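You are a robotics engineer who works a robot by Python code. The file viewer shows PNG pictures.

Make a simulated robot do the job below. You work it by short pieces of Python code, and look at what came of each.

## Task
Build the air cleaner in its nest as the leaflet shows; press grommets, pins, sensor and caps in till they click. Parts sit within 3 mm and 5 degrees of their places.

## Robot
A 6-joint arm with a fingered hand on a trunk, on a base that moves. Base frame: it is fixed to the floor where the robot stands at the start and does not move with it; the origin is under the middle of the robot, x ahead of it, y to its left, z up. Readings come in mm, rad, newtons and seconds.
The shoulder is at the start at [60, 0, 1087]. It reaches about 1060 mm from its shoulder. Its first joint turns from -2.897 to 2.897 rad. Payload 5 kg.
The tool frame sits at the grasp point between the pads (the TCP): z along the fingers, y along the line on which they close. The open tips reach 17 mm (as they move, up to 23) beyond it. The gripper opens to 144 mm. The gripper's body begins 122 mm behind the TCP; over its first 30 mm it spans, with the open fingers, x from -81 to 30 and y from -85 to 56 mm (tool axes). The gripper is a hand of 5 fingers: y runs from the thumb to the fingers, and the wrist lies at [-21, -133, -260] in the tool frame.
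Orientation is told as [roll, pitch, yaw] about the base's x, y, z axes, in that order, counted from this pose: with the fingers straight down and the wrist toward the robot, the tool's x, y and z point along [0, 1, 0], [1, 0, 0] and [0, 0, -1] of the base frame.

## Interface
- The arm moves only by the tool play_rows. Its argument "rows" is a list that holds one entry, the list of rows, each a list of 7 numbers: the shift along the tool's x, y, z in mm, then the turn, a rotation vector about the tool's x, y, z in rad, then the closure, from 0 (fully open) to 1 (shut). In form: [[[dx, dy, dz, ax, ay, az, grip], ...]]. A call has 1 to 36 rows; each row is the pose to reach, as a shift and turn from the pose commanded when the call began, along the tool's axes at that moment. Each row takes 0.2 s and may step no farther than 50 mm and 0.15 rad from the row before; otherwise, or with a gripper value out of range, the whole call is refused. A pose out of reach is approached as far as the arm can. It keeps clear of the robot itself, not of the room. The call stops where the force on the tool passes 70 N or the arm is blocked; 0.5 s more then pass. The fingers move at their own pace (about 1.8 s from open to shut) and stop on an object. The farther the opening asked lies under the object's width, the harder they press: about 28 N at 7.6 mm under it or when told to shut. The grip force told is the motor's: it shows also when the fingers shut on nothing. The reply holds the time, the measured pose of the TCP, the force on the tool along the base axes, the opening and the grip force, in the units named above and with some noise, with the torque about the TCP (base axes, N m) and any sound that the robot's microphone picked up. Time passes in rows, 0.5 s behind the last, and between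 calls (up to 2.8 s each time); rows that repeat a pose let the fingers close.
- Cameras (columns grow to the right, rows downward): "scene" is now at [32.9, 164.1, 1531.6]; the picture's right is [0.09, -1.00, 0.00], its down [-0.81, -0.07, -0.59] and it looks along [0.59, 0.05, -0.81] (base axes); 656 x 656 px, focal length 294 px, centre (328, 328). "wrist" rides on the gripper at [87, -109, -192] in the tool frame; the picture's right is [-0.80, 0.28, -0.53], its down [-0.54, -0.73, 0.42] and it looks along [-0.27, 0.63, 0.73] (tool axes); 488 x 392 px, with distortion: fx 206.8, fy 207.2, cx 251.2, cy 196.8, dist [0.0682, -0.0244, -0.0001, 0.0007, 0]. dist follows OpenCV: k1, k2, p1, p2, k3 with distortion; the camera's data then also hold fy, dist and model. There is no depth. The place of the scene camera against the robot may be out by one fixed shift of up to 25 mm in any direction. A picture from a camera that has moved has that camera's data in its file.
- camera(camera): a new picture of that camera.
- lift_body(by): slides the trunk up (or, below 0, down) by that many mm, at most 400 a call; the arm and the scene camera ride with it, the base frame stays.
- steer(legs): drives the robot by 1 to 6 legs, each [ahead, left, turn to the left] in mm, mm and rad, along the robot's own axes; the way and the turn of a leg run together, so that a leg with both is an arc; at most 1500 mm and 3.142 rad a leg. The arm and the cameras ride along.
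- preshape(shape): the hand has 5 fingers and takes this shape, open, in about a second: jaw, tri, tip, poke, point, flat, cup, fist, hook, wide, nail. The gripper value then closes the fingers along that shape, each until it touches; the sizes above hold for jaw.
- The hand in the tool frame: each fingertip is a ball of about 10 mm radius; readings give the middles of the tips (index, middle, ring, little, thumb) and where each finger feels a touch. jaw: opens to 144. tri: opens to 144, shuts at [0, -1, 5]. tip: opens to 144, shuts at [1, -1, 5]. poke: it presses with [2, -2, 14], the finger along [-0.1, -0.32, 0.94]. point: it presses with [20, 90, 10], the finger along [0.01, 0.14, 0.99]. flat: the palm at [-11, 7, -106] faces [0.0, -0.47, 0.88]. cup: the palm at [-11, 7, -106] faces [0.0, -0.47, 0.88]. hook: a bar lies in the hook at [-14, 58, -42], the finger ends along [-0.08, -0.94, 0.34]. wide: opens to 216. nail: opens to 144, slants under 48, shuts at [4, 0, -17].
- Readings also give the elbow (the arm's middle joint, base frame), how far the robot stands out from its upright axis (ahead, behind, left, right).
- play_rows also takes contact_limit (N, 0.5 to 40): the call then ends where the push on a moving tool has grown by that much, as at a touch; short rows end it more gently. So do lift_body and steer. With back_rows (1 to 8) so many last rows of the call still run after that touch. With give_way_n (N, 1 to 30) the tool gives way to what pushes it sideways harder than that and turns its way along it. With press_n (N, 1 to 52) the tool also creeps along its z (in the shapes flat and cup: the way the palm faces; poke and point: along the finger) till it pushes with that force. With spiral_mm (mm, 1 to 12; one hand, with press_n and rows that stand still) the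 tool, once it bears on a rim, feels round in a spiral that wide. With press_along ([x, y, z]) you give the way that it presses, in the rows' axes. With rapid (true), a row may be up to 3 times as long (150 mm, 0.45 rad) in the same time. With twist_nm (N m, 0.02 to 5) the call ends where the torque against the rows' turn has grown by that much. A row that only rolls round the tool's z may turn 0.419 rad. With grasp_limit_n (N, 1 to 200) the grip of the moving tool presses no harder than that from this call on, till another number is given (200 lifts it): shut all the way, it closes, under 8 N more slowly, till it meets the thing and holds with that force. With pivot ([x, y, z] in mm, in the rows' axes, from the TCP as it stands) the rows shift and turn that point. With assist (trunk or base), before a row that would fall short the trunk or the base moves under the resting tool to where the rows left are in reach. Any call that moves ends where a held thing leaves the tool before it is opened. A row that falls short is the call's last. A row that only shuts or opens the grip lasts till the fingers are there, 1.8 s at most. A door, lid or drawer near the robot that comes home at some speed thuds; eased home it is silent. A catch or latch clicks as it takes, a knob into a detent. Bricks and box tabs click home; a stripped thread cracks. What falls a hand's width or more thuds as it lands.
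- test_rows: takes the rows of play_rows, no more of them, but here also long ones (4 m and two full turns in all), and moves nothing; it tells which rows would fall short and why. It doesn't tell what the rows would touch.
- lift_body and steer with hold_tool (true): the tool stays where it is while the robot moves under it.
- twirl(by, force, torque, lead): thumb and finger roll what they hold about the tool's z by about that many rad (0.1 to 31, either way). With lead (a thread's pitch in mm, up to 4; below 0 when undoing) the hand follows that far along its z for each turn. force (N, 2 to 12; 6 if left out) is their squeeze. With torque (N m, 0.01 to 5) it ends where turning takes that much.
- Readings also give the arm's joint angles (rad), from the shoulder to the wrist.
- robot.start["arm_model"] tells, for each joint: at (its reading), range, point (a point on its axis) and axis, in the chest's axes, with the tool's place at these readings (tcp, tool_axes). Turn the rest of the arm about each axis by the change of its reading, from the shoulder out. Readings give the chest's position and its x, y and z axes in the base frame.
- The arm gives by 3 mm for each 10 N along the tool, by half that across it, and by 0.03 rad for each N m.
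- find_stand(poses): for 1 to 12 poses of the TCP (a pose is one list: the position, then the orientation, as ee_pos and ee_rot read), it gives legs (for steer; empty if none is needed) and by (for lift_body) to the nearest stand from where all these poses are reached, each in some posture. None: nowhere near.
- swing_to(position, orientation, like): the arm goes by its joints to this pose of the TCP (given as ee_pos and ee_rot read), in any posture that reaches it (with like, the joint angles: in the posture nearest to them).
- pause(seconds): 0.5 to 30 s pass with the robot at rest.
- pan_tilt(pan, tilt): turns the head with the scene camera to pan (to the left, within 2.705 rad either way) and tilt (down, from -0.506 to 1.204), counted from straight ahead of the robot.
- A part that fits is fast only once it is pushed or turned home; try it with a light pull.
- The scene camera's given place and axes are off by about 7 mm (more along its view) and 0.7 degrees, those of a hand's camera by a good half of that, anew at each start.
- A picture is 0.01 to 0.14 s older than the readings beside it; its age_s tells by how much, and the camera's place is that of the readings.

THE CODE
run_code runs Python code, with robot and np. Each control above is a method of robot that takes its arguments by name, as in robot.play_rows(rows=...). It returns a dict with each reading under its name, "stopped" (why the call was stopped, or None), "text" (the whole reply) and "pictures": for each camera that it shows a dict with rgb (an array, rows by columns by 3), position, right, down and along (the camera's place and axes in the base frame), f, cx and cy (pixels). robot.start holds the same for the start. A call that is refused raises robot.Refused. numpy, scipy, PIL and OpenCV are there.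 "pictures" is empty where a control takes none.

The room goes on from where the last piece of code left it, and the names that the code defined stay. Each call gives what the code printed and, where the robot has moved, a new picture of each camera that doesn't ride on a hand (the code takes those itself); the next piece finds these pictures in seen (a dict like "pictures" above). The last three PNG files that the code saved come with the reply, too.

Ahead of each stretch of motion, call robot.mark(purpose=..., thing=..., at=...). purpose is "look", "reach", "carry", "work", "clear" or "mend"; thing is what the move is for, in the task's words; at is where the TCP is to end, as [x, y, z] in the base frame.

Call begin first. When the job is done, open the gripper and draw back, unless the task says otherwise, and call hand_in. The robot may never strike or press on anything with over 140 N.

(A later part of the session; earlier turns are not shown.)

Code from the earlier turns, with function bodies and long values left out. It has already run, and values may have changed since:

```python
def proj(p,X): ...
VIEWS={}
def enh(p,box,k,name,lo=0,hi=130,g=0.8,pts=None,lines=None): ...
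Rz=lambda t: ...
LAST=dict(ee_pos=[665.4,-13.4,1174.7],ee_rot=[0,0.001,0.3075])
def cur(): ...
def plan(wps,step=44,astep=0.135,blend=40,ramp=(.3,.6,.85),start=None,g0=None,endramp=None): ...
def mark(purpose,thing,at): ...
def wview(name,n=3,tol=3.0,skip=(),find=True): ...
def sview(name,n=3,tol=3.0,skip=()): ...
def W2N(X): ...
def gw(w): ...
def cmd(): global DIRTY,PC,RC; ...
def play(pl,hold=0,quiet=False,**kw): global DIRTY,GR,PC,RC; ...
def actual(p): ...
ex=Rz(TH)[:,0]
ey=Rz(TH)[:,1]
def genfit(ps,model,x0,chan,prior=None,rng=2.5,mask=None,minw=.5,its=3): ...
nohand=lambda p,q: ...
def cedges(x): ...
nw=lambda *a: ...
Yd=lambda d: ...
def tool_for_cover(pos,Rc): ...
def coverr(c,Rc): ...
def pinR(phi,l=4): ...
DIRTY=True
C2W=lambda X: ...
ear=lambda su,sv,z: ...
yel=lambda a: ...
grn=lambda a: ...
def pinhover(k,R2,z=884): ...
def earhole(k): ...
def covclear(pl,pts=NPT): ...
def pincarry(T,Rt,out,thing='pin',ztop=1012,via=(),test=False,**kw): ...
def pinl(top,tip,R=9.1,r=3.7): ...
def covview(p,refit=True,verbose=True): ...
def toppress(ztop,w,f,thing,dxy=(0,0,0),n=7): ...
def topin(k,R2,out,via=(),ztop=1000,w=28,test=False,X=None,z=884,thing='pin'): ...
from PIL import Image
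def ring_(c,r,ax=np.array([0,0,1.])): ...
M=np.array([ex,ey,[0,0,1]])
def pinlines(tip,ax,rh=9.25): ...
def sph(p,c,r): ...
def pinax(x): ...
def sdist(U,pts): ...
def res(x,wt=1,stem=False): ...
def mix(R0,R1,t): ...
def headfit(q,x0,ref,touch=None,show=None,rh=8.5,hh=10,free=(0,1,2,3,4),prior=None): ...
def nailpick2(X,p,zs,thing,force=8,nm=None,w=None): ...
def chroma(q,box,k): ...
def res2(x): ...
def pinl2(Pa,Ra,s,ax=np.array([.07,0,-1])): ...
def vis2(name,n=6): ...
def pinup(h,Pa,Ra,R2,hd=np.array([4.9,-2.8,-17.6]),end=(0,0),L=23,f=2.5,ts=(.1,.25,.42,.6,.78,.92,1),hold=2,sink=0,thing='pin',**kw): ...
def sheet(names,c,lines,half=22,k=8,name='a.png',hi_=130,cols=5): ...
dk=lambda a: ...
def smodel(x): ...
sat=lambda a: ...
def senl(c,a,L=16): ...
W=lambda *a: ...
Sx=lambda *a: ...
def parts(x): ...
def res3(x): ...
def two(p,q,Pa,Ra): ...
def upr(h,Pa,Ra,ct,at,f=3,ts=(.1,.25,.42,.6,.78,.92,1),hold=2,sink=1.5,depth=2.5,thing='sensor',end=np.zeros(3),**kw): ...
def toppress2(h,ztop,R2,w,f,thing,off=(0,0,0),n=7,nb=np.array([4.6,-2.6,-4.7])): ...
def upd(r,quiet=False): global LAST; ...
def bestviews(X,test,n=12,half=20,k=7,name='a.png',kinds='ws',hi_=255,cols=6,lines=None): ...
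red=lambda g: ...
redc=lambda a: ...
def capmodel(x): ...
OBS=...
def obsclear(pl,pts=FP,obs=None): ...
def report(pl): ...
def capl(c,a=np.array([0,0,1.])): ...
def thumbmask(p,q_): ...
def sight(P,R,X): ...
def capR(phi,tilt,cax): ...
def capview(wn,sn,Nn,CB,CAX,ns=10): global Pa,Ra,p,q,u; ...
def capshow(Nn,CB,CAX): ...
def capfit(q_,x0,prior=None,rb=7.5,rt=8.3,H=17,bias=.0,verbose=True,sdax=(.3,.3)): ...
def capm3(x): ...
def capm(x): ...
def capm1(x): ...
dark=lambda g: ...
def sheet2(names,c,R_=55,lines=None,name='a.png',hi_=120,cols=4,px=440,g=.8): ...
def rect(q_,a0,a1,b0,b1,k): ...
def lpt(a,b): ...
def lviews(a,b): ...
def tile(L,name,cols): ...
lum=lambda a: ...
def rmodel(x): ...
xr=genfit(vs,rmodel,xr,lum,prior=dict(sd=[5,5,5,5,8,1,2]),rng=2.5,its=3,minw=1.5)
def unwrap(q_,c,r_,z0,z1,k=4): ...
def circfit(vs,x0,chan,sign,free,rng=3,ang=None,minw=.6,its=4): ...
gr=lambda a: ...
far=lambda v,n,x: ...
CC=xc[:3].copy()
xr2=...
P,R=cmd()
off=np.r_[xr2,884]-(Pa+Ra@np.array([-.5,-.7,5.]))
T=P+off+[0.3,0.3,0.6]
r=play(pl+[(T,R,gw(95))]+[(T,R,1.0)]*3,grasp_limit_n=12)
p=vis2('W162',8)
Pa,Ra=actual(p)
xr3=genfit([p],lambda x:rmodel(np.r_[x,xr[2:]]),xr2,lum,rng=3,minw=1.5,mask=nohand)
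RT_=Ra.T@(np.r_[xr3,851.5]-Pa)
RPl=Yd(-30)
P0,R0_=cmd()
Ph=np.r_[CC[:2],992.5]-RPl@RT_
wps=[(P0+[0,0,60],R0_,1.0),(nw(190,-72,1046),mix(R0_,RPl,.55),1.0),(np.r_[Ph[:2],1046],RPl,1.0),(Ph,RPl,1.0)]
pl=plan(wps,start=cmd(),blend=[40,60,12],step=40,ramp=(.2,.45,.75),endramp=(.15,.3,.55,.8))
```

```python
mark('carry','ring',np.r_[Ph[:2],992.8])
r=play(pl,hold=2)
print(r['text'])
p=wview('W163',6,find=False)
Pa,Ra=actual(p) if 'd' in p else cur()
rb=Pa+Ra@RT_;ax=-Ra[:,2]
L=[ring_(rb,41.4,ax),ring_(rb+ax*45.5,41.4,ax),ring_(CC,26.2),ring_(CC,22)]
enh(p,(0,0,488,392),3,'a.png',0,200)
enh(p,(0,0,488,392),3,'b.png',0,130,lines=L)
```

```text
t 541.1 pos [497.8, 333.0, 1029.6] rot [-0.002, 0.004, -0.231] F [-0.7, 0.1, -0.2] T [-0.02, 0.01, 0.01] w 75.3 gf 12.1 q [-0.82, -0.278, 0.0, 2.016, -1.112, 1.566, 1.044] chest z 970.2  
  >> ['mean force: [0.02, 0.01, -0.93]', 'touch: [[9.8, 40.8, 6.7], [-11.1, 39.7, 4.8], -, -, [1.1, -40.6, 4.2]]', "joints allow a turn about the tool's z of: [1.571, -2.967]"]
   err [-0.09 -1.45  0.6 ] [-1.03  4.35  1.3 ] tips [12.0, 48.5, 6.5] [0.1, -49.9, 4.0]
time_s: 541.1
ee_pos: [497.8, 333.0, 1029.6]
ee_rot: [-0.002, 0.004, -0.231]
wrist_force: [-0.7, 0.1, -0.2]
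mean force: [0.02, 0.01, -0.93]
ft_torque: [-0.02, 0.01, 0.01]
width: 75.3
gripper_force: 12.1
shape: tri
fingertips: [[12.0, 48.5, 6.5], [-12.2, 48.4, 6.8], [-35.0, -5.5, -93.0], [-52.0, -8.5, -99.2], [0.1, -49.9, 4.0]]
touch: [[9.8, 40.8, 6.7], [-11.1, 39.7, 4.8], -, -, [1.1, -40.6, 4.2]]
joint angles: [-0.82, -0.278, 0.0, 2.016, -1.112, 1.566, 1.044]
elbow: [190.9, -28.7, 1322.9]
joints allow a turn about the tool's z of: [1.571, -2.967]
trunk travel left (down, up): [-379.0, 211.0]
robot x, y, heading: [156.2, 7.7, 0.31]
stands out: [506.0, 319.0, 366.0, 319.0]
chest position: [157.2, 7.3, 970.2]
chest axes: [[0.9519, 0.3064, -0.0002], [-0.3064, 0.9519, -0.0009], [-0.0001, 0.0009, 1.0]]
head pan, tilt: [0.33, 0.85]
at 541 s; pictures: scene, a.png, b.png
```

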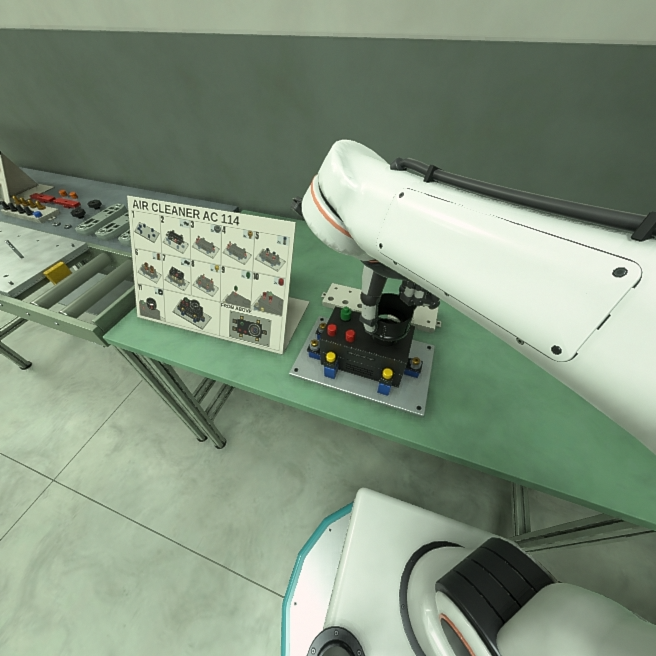

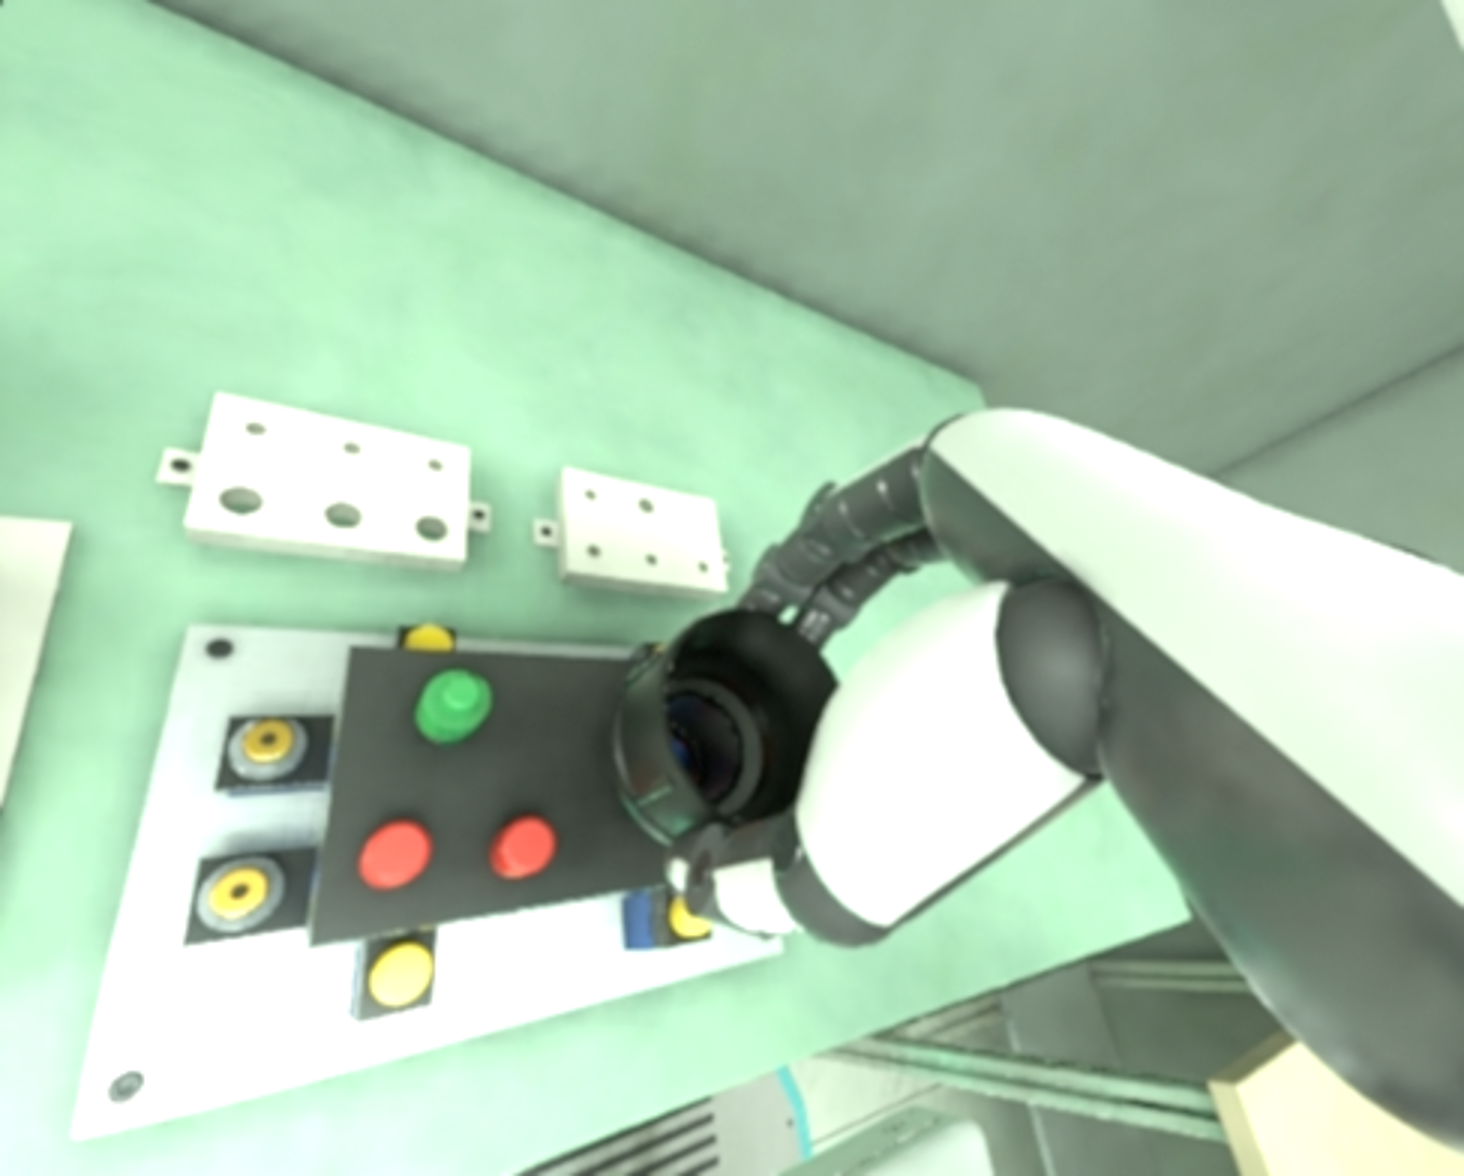

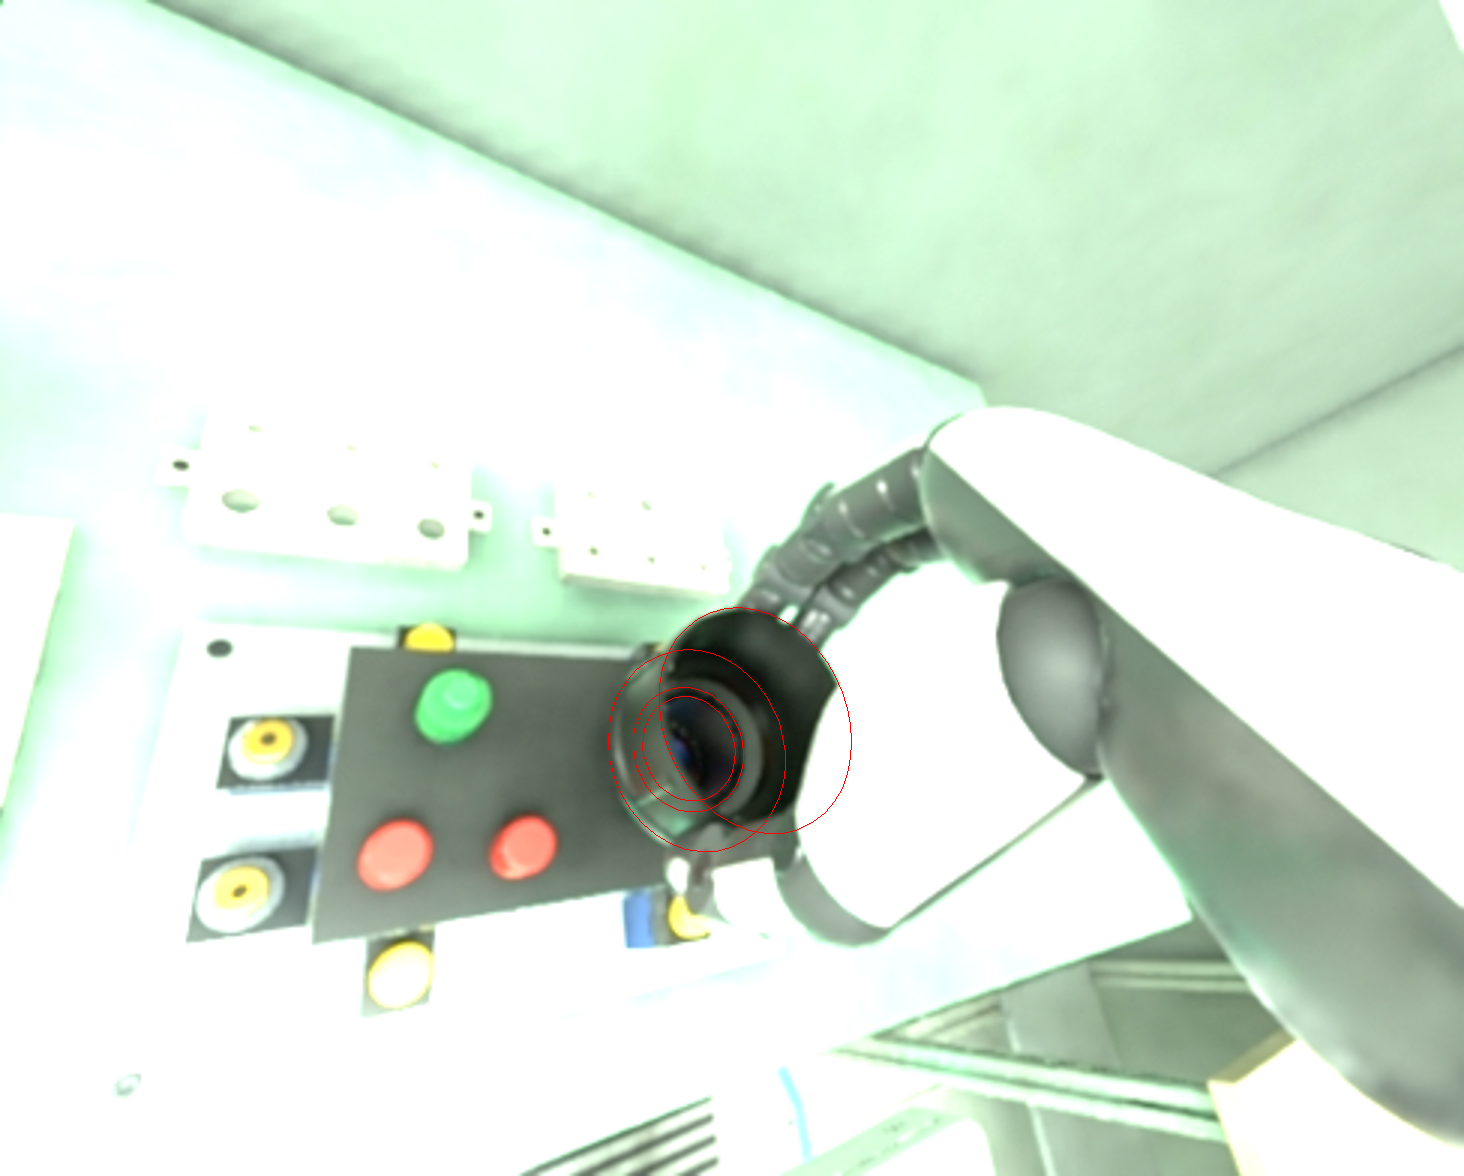

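```python
p=wview('W164',12,find=False)
Pa,Ra=covview(p);print('actual',W2N(Pa),Pa-p['ee'],p['d'][3:]*1e3)
q=vis2('W165',12);Pb,Rb=actual(q);print('vis2',W2N(Pb),Pb-q['ee'],q['d'][3:]*1e3)
rb=Pa+Ra@RT_;ax=-Ra[:,2]
print('ring bottom',W2N(rb),'axis',M@ax)
L=[ring_(rb,41.4,ax),ring_(rb+ax*45.5,41.4,ax),ring_(CC,26.2),ring_(CC,22)]
box=(195,190,295,295)
a=enh(p,box,9,None,0,110,.7);b=enh(p,box,9,None,0,110,.7,lines=L)
im=Image.new('RGB',(1800,945));im.paste(a,(0,0));im.paste(b,(900,0));im.save('a.png')
s=sview('S39',8) if False else None
```

```text
fit6 n 50 [ 0.99 -2.18 -2.91] [0.82 0.97 0.36] bias 0.05 med 0.12 sd [0.21 0.27 0.79 3.88 3.8  2.07]
actual [  -3.13  -33.08 1032.55] [-1.12  2.27  2.95] [-0.82 -0.97 -0.36]
W165 ['NFL', 'NNL', 'NNR', 'H1R'] d [0.65 2.8  1.6 ] [-0.78  1.54  1.89] rms 0.29 bad [] actual-cmd [0.56 1.35 2.2 ]
vis2 [  -1.29  -33.08 1031.2 ] [0.65 2.8  1.6 ] [-0.78  1.54  1.89]
ring bottom [ -1.17 -34.31 996.04] axis [0. 0. 1.]
at 541 s; pictures: a.png
```

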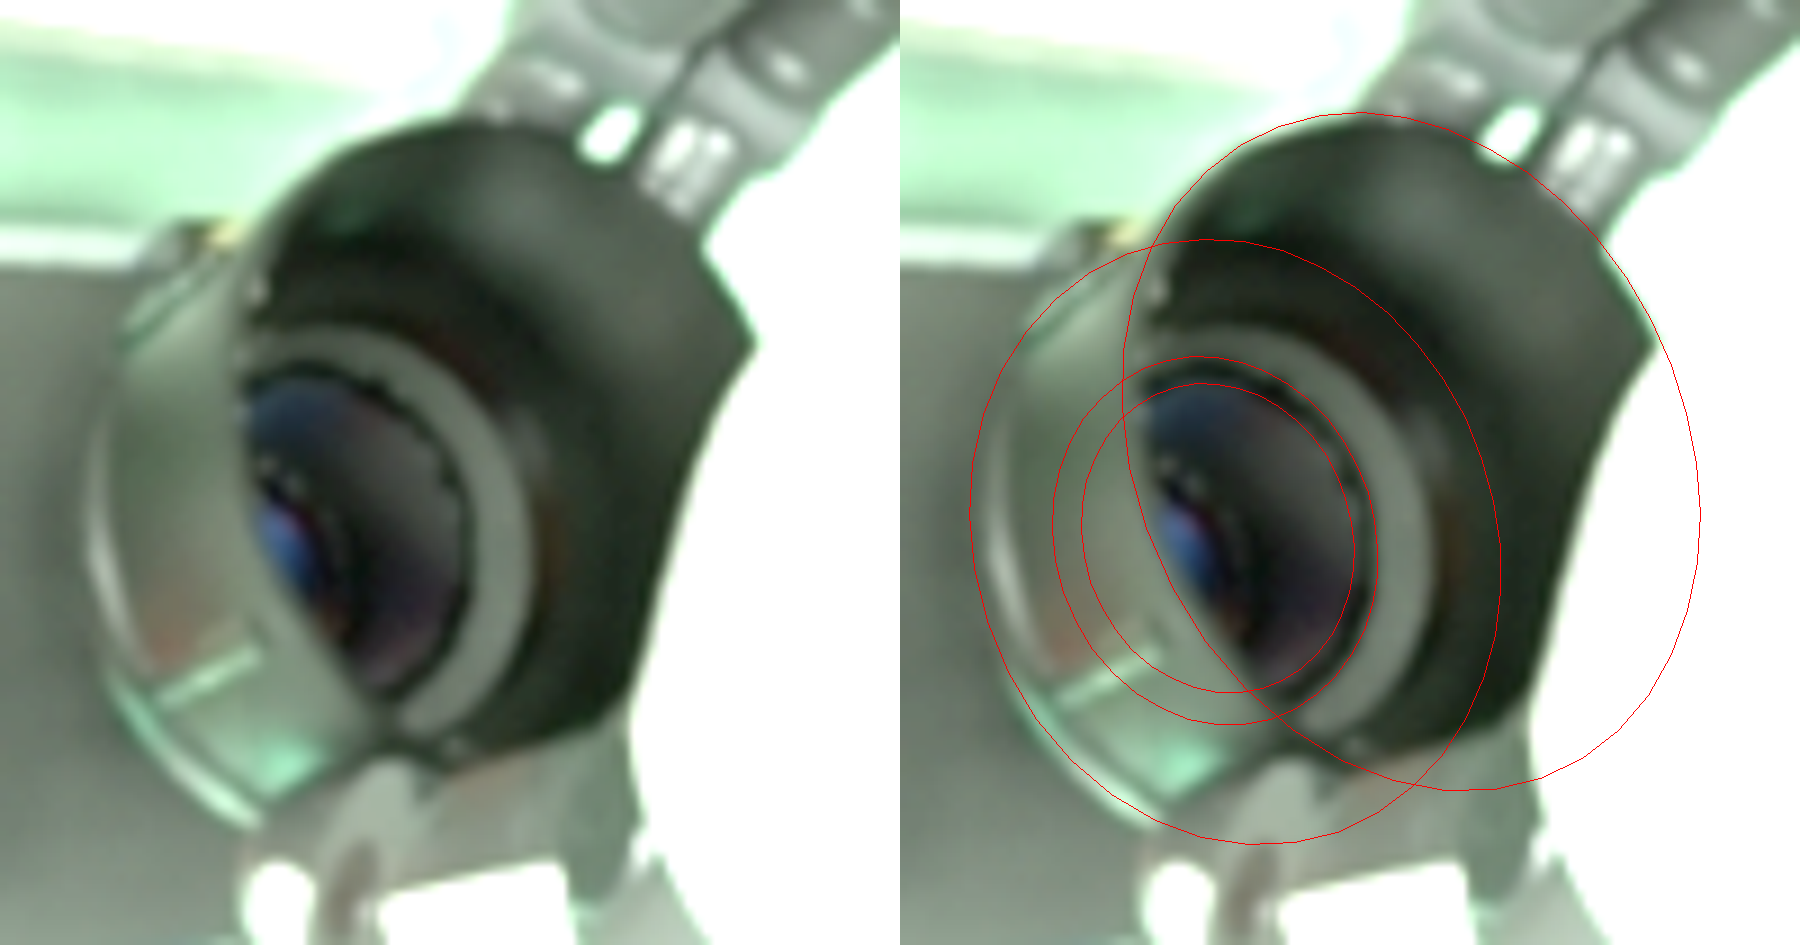

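```python
p0=VIEWS['W162'];P0a,R0a=actual(p0)
def Ls(Pa,Ra,RT=RT_,tilt=None):
    rb=Pa+Ra@RT;ax=-Ra[:,2]
    return [ring_(rb,27.5,ax),ring_(rb+ax*45.5,41.4,ax),ring_(rb+ax*5,43.5,ax)]
a=enh(p0,box,8,None,0,200,.7);b=enh(p,box,8,None,0,200,.7)
c=enh(p0,box,8,None,0,200,.7,lines=Ls(P0a,R0a));d=enh(p,box,8,None,0,200,.7,lines=Ls(Pa,Ra))
im=Image.new('RGB',(1600,1680));im.paste(a,(0,0));im.paste(b,(800,0));im.paste(c,(0,840));im.paste(d,(800,840));im.save('a.png')
```

```text
at 541 s; pictures: a.png
```

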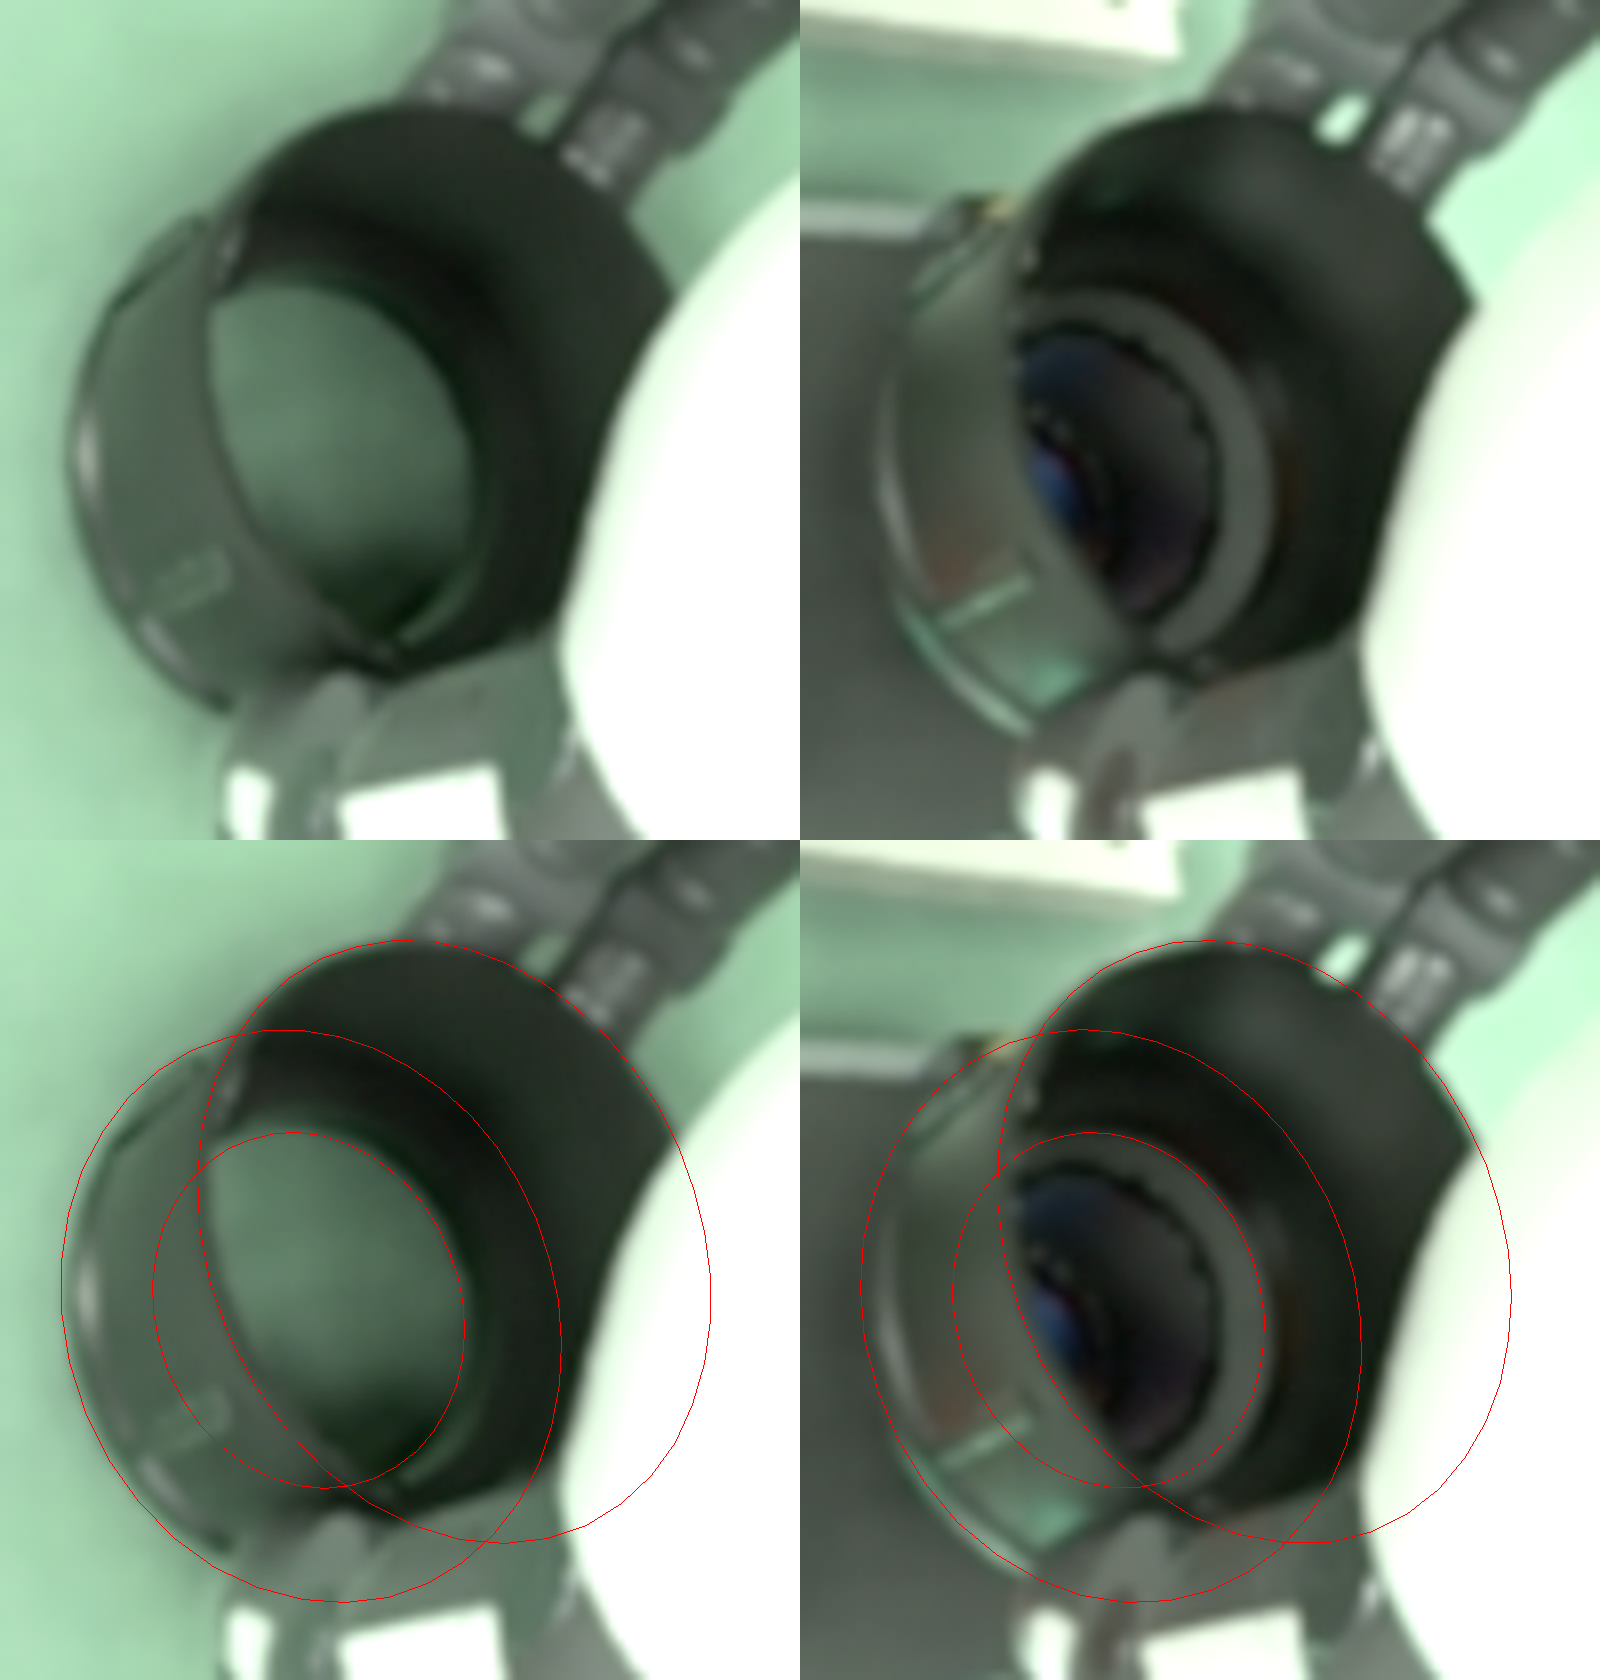

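```python
def visarc(v,n,x,lo_=-105,hi_=100):
    d=x[:3]-v['position'];d[2]=0;d/=np.linalg.norm(d)
    a=np.degrees(np.arctan2(np.cross(d,n)[2],d@n));return lo_<a<hi_
for v,(Pa_,Ra_) in ((p,actual(p)),(q,actual(q))):
    rb=Pa_+Ra_@RT_
    print('model ring bottom',W2N(rb))
    for lim in ((-85,55),(-80,65),(-60,80),(-70,70)):
        A=lambda v,n,x:visarc(v,n,x,*lim)
        xb=circfit([v],np.r_[rb,29],lum,-1,(0,1,3),rng=2,ang=A,minw=.2)
        xc=circfit([v],np.r_[CC,26.2],lum,1,(0,1),rng=2,ang=A,minw=.2)
# which angles are visible
x=np.r_[rb,29];d=rb-q['position'];d[2]=0;d/=np.linalg.norm(d)
pts=np.array([rb+29*(Rz(np.radians(a))@d) for a in (-90,-60,-30,0,30,60)])
enh(q,box,12,'a.png',0,110,.7,pts=pts,lines=[ring_(xb[:3],xb[3]),ring_(xc[:3],xc[3])])
print(proj(q,pts))
```

```text
model ring bottom [ -1.17 -34.31 996.04]
numpy/_core/fromnumeric.py:3860: RuntimeWarning: Mean of empty slice.
  return _methods._mean(a, axis=axis, dtype=dtype,
numpy/_core/_methods.py:144: RuntimeWarning: invalid value encountered in scalar divide
  ret = ret.dtype.type(ret / rcount)
circ [ -1.17 -34.31 996.04] r 29.00 n 0 med nan
circ [ -5.25 -34.61 984.31] r 26.20 n 17 med 0.14
circ [ -1.17 -34.31 996.04] r 29.00 n 0 med nan
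circ [ -3.46 -32.75 984.31] r 26.20 n 20 med 0.38
circ [ -1.17 -34.31 996.04] r 29.00 n 0 med nan
circ [ -3.63 -32.92 984.31] r 26.20 n 18 med 0.25
circ [ -1.17 -34.31 996.04] r 29.00 n 0 med nan
circ [ -3.52 -32.83 984.31] r 26.20 n 19 med 0.36
model ring bottom [  0.59 -34.28 994.69]
circ [  0.59 -34.28 994.69] r 29.00 n 0 med nan
circ [ -4.94 -34.99 984.31] r 26.20 n 23 med 0.83
circ [  1.45 -38.53 994.69] r 30.28 n 6 med 0.07
circ [ -3.9  -33.79 984.31] r 26.20 n 20 med 0.21
circ [  0.98 -39.42 994.69] r 30.86 n 2 med 0.00
circ [ -2.55 -32.09 984.31] r 26.20 n 21 med 0.27
circ [  1.49 -38.49 994.69] r 30.33 n 4 med 0.00
circ [ -2.4  -31.91 984.31] r 26.20 n 20 med 0.27
[[244.39 269.18]
 [251.4  260.92]
 [253.49 249.77]
 [250.65 238.59]
 [243.73 229.8 ]
 [234.25 225.27]]
at 541 s; pictures: a.png
```

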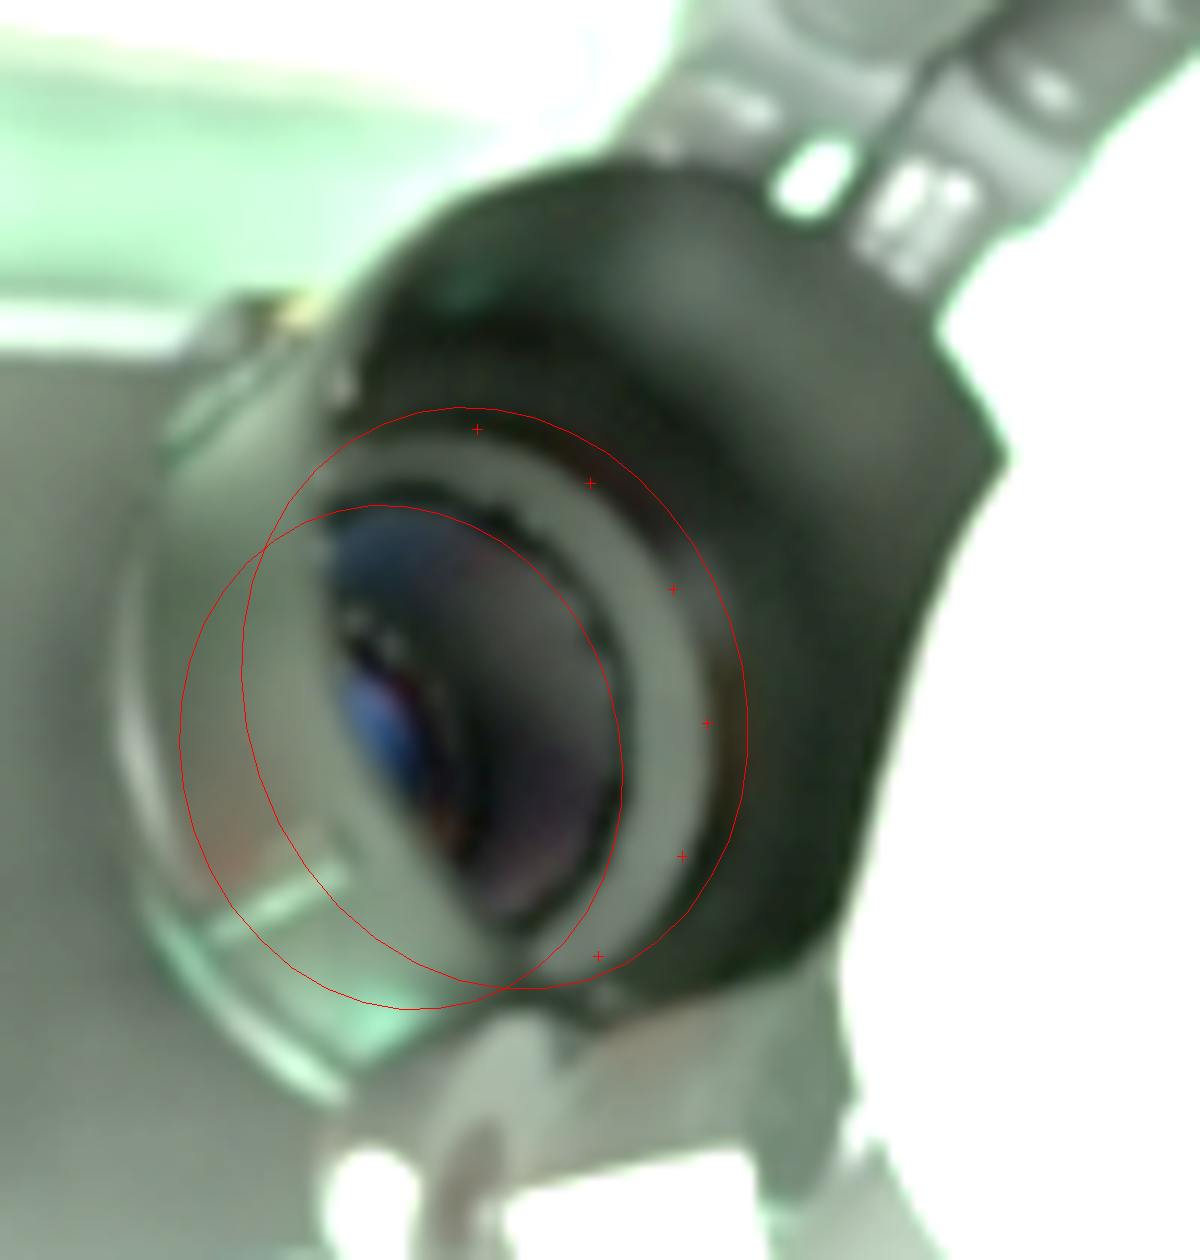

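```python
lm=lambda a:a.mean(2)
for v in (p,q):
    Pa_,Ra_=actual(v);rb=Pa_+Ra_@RT_
    print('model ring bottom',W2N(rb))
    for lim in ((-105,75),(-95,85)):
        A=lambda v,n,x:visarc(v,n,x,*lim)
        xb=circfit([v],np.r_[rb,28.5],lm,-1,(0,1,3),rng=2,ang=A,minw=.2)
        xc=circfit([v],np.r_[CC,26.2],lm,1,(0,1),rng=2,ang=A,minw=.2)
        xc2=circfit([v],np.r_[CC,26.2],lm,1,(0,1,3),rng=2,ang=A,minw=.2)
    print('bore in tool',Ra_.T@(xb[:3]-Pa_))
enh(q,box,12,'a.png',0,110,.7,lines=[ring_(xb[:3],xb[3]),ring_(xc2[:3],xc2[3])])
```

```text
model ring bottom [ -1.17 -34.31 996.04]
circ [ -2.2  -34.18 996.04] r 28.75 n 36 med 0.07
circ [ -0.18 -35.51 984.31] r 26.20 n 36 med 0.15
circ [ -0.04 -36.35 984.31] r 25.59 n 36 med 0.14
circ [ -2.26 -34.08 996.04] r 28.84 n 36 med 0.04
circ [ -0.3  -35.47 984.31] r 26.20 n 36 med 0.19
circ [ -0.08 -36.31 984.31] r 25.62 n 36 med 0.15
bore in tool [-0.35  1.34 36.5 ]
model ring bottom [  0.59 -34.28 994.69]
circ [ -0.47 -34.18 994.69] r 28.72 n 36 med 0.08
circ [  1.24 -34.51 984.31] r 26.20 n 36 med 0.18
circ [  1.37 -35.58 984.31] r 25.40 n 36 med 0.14
circ [ -0.54 -34.08 994.69] r 28.81 n 36 med 0.05
circ [  1.1  -34.47 984.31] r 26.20 n 36 med 0.22
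circ [  1.31 -35.45 984.31] r 25.49 n 36 med 0.12
bore in tool [-0.38  1.33 36.51]
at 541 s; pictures: a.png
```

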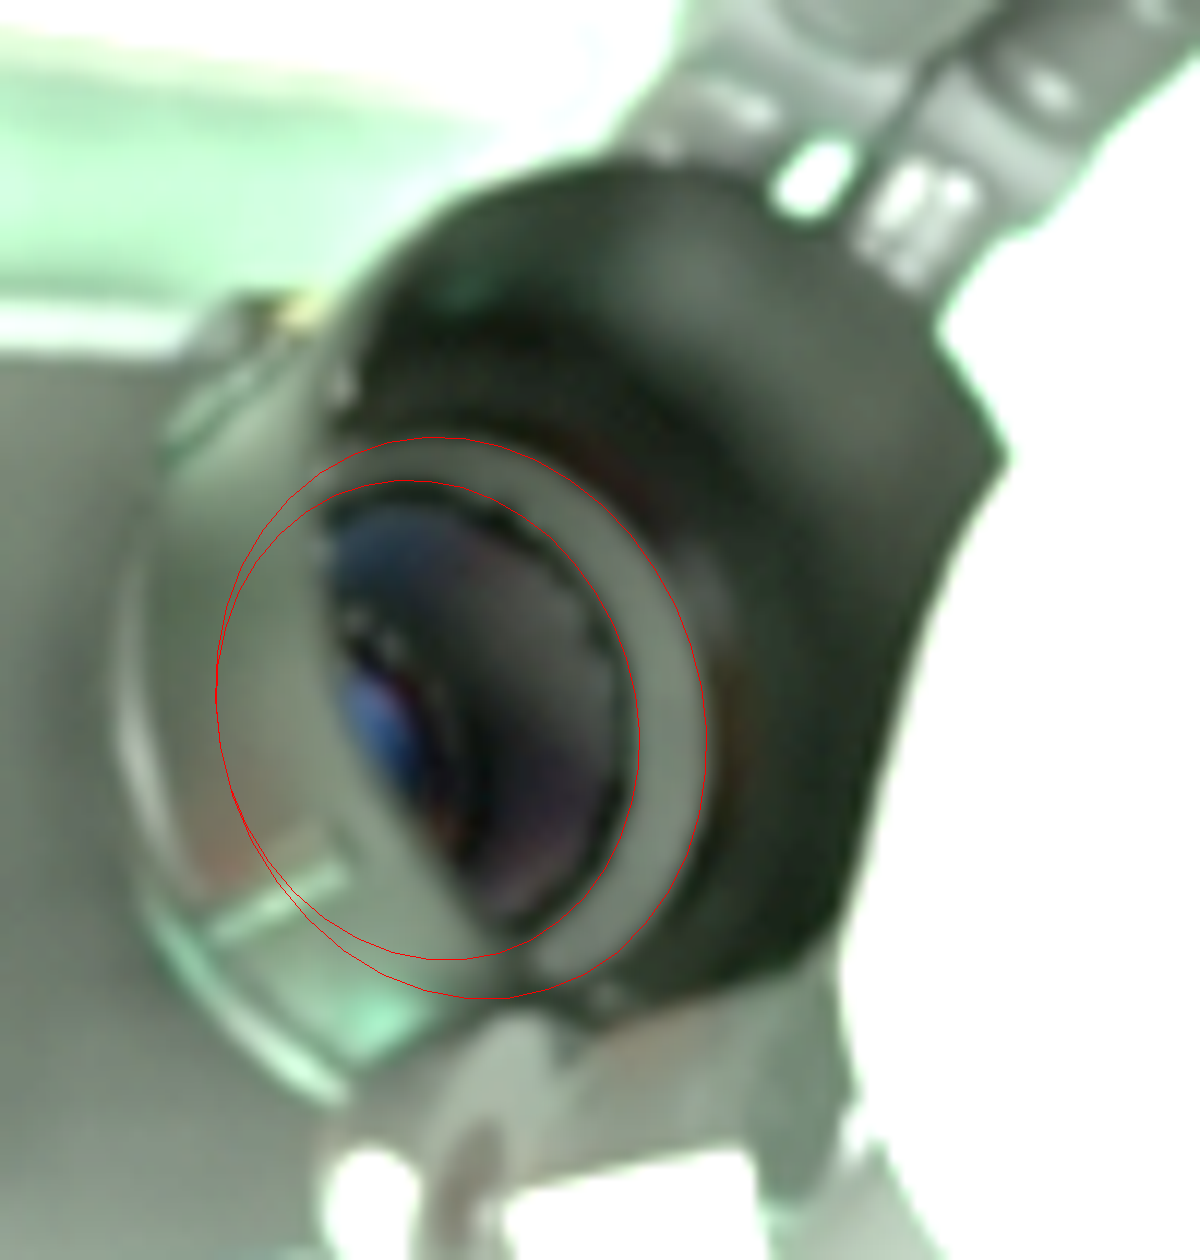

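```python
RT_=np.array([-.36,1.33,36.5])
P,R=cmd();sh=1.9*ex-1.2*ey
Pt=P+sh
zs=[1026,1022,1017,1012,1007,1002,998,995,993,991.5,990,988.5,987.5]
ts=[.6,1]+[1]*11
pl=[(np.r_[(P+sh*t)[:2],z],R,1.0) for z,t in zip(zs,ts)]
print(obsclear(pl,obs=OBS[:3]))
mark('carry','ring',np.r_[Pt[:2],992])
r=play(pl,contact_limit=4)
print(r['text'])
p=wview('W166',12,find=False);Pa,Ra=covview(p);print('actual',W2N(Pa),Pa-p['ee'],p['d'][3:]*1e3)
rb=Pa+Ra@RT_;ax=-Ra[:,2];print('ring bottom',W2N(rb))
L=[ring_(rb,28.8,ax),ring_(rb+ax*45.5,41.4,ax),ring_(CC,26.2)]
a=enh(p,box,9,None,0,110,.7);b=enh(p,box,9,None,0,110,.7,lines=L)
im=Image.new('RGB',(1800,945));im.paste(a,(0,0));im.paste(b,(900,0));im.save('a.png')
enh(p,(0,0,488,392),3,'b.png',0,200)
```

```text
[70, 67, 62, 58, 54, 49, 46, 43, 42, 41, 40, 38, 38]
t 542.4 pos [499.7, 333.8, 1021.9] rot [-0.002, 0.004, -0.231] F [-0.1, 0.1, -0.8] T [0.02, 0.0, 0.01] w 75.7 gf 12.0 q [-0.815, -0.274, 0.0, 2.033, -1.105, 1.541, 1.065] chest z 970.2 STOP stopped in row 4: the force on the tool changed by as much as was asked; the commanded pose now lies on the row's line, as far along as the tool got
  >> ['touch: [[10.3, 41.5, 5.7], [-9.4, 40.0, 5.0], -, -, [2.4, -41.4, 4.6]]', "joints allow a turn about the tool's z of: [1.745, -2.967]", "stopped in row 4: the force on the tool changed by as much as was asked; the commanded pose now lies on the row's line, as far along as the tool got"]
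   err [-0.35 -0.04 34.4 ] [-1.03  4.35  1.3 ] tips [12.0, 48.5, 6.5] [0.1, -49.9, 4.0]
time_s: 542.4
ee_pos: [499.7, 333.8, 1021.9]
ee_rot: [-0.002, 0.004, -0.231]
wrist_force: [-0.1, 0.1, -0.8]
ft_torque: [0.02, 0.0, 0.01]
width: 75.7
gripper_force: 12.0
shape: tri
fingertips: [[12.0, 48.5, 6.5], [-12.2, 48.4, 6.8], [-35.0, -5.5, -93.0], [-52.0, -8.5, -99.2], [0.1, -49.9, 4.0]]
touch: [[10.3, 41.5, 5.7], [-9.4, 40.0, 5.0], -, -, [2.4, -41.4, 4.6]]
joint angles: [-0.815, -0.274, 0.0, 2.033, -1.105, 1.541, 1.065]
elbow: [188.9, -26.7, 1322.7]
joints allow a turn about the tool's z of: [1.745, -2.967]
trunk travel left (down, up): [-379.0, 211.0]
robot x, y, heading: [156.2, 7.7, 0.31]
stands out: [507.0, 319.0, 366.0, 319.0]
chest position: [157.2, 7.3, 970.2]
chest axes: [[0.9519, 0.3064, -0.0002], [-0.3064, 0.9519, -0.0009], [-0.0001, 0.0009, 1.0]]
head pan, tilt: [0.33, 0.85]
stopped in row 4: the force on the tool changed by as much as was asked; the commanded pose now lies on the row's line, as far along as the tool got
fit6 n 49 [ 1.06 -1.16 -1.4 ] [-0.07  1.41  0.28] bias 0.05 med 0.08 sd [0.29 0.35 0.92 3.84 3.69 2.39]
actual [  -1.5   -33.9  1023.31] [-1.22  1.15  1.41] [ 0.07 -1.41 -0.28]
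ring bottom [ -0.67 -34.84 986.81]
at 542 s; pictures: scene, a.png, b.png
```

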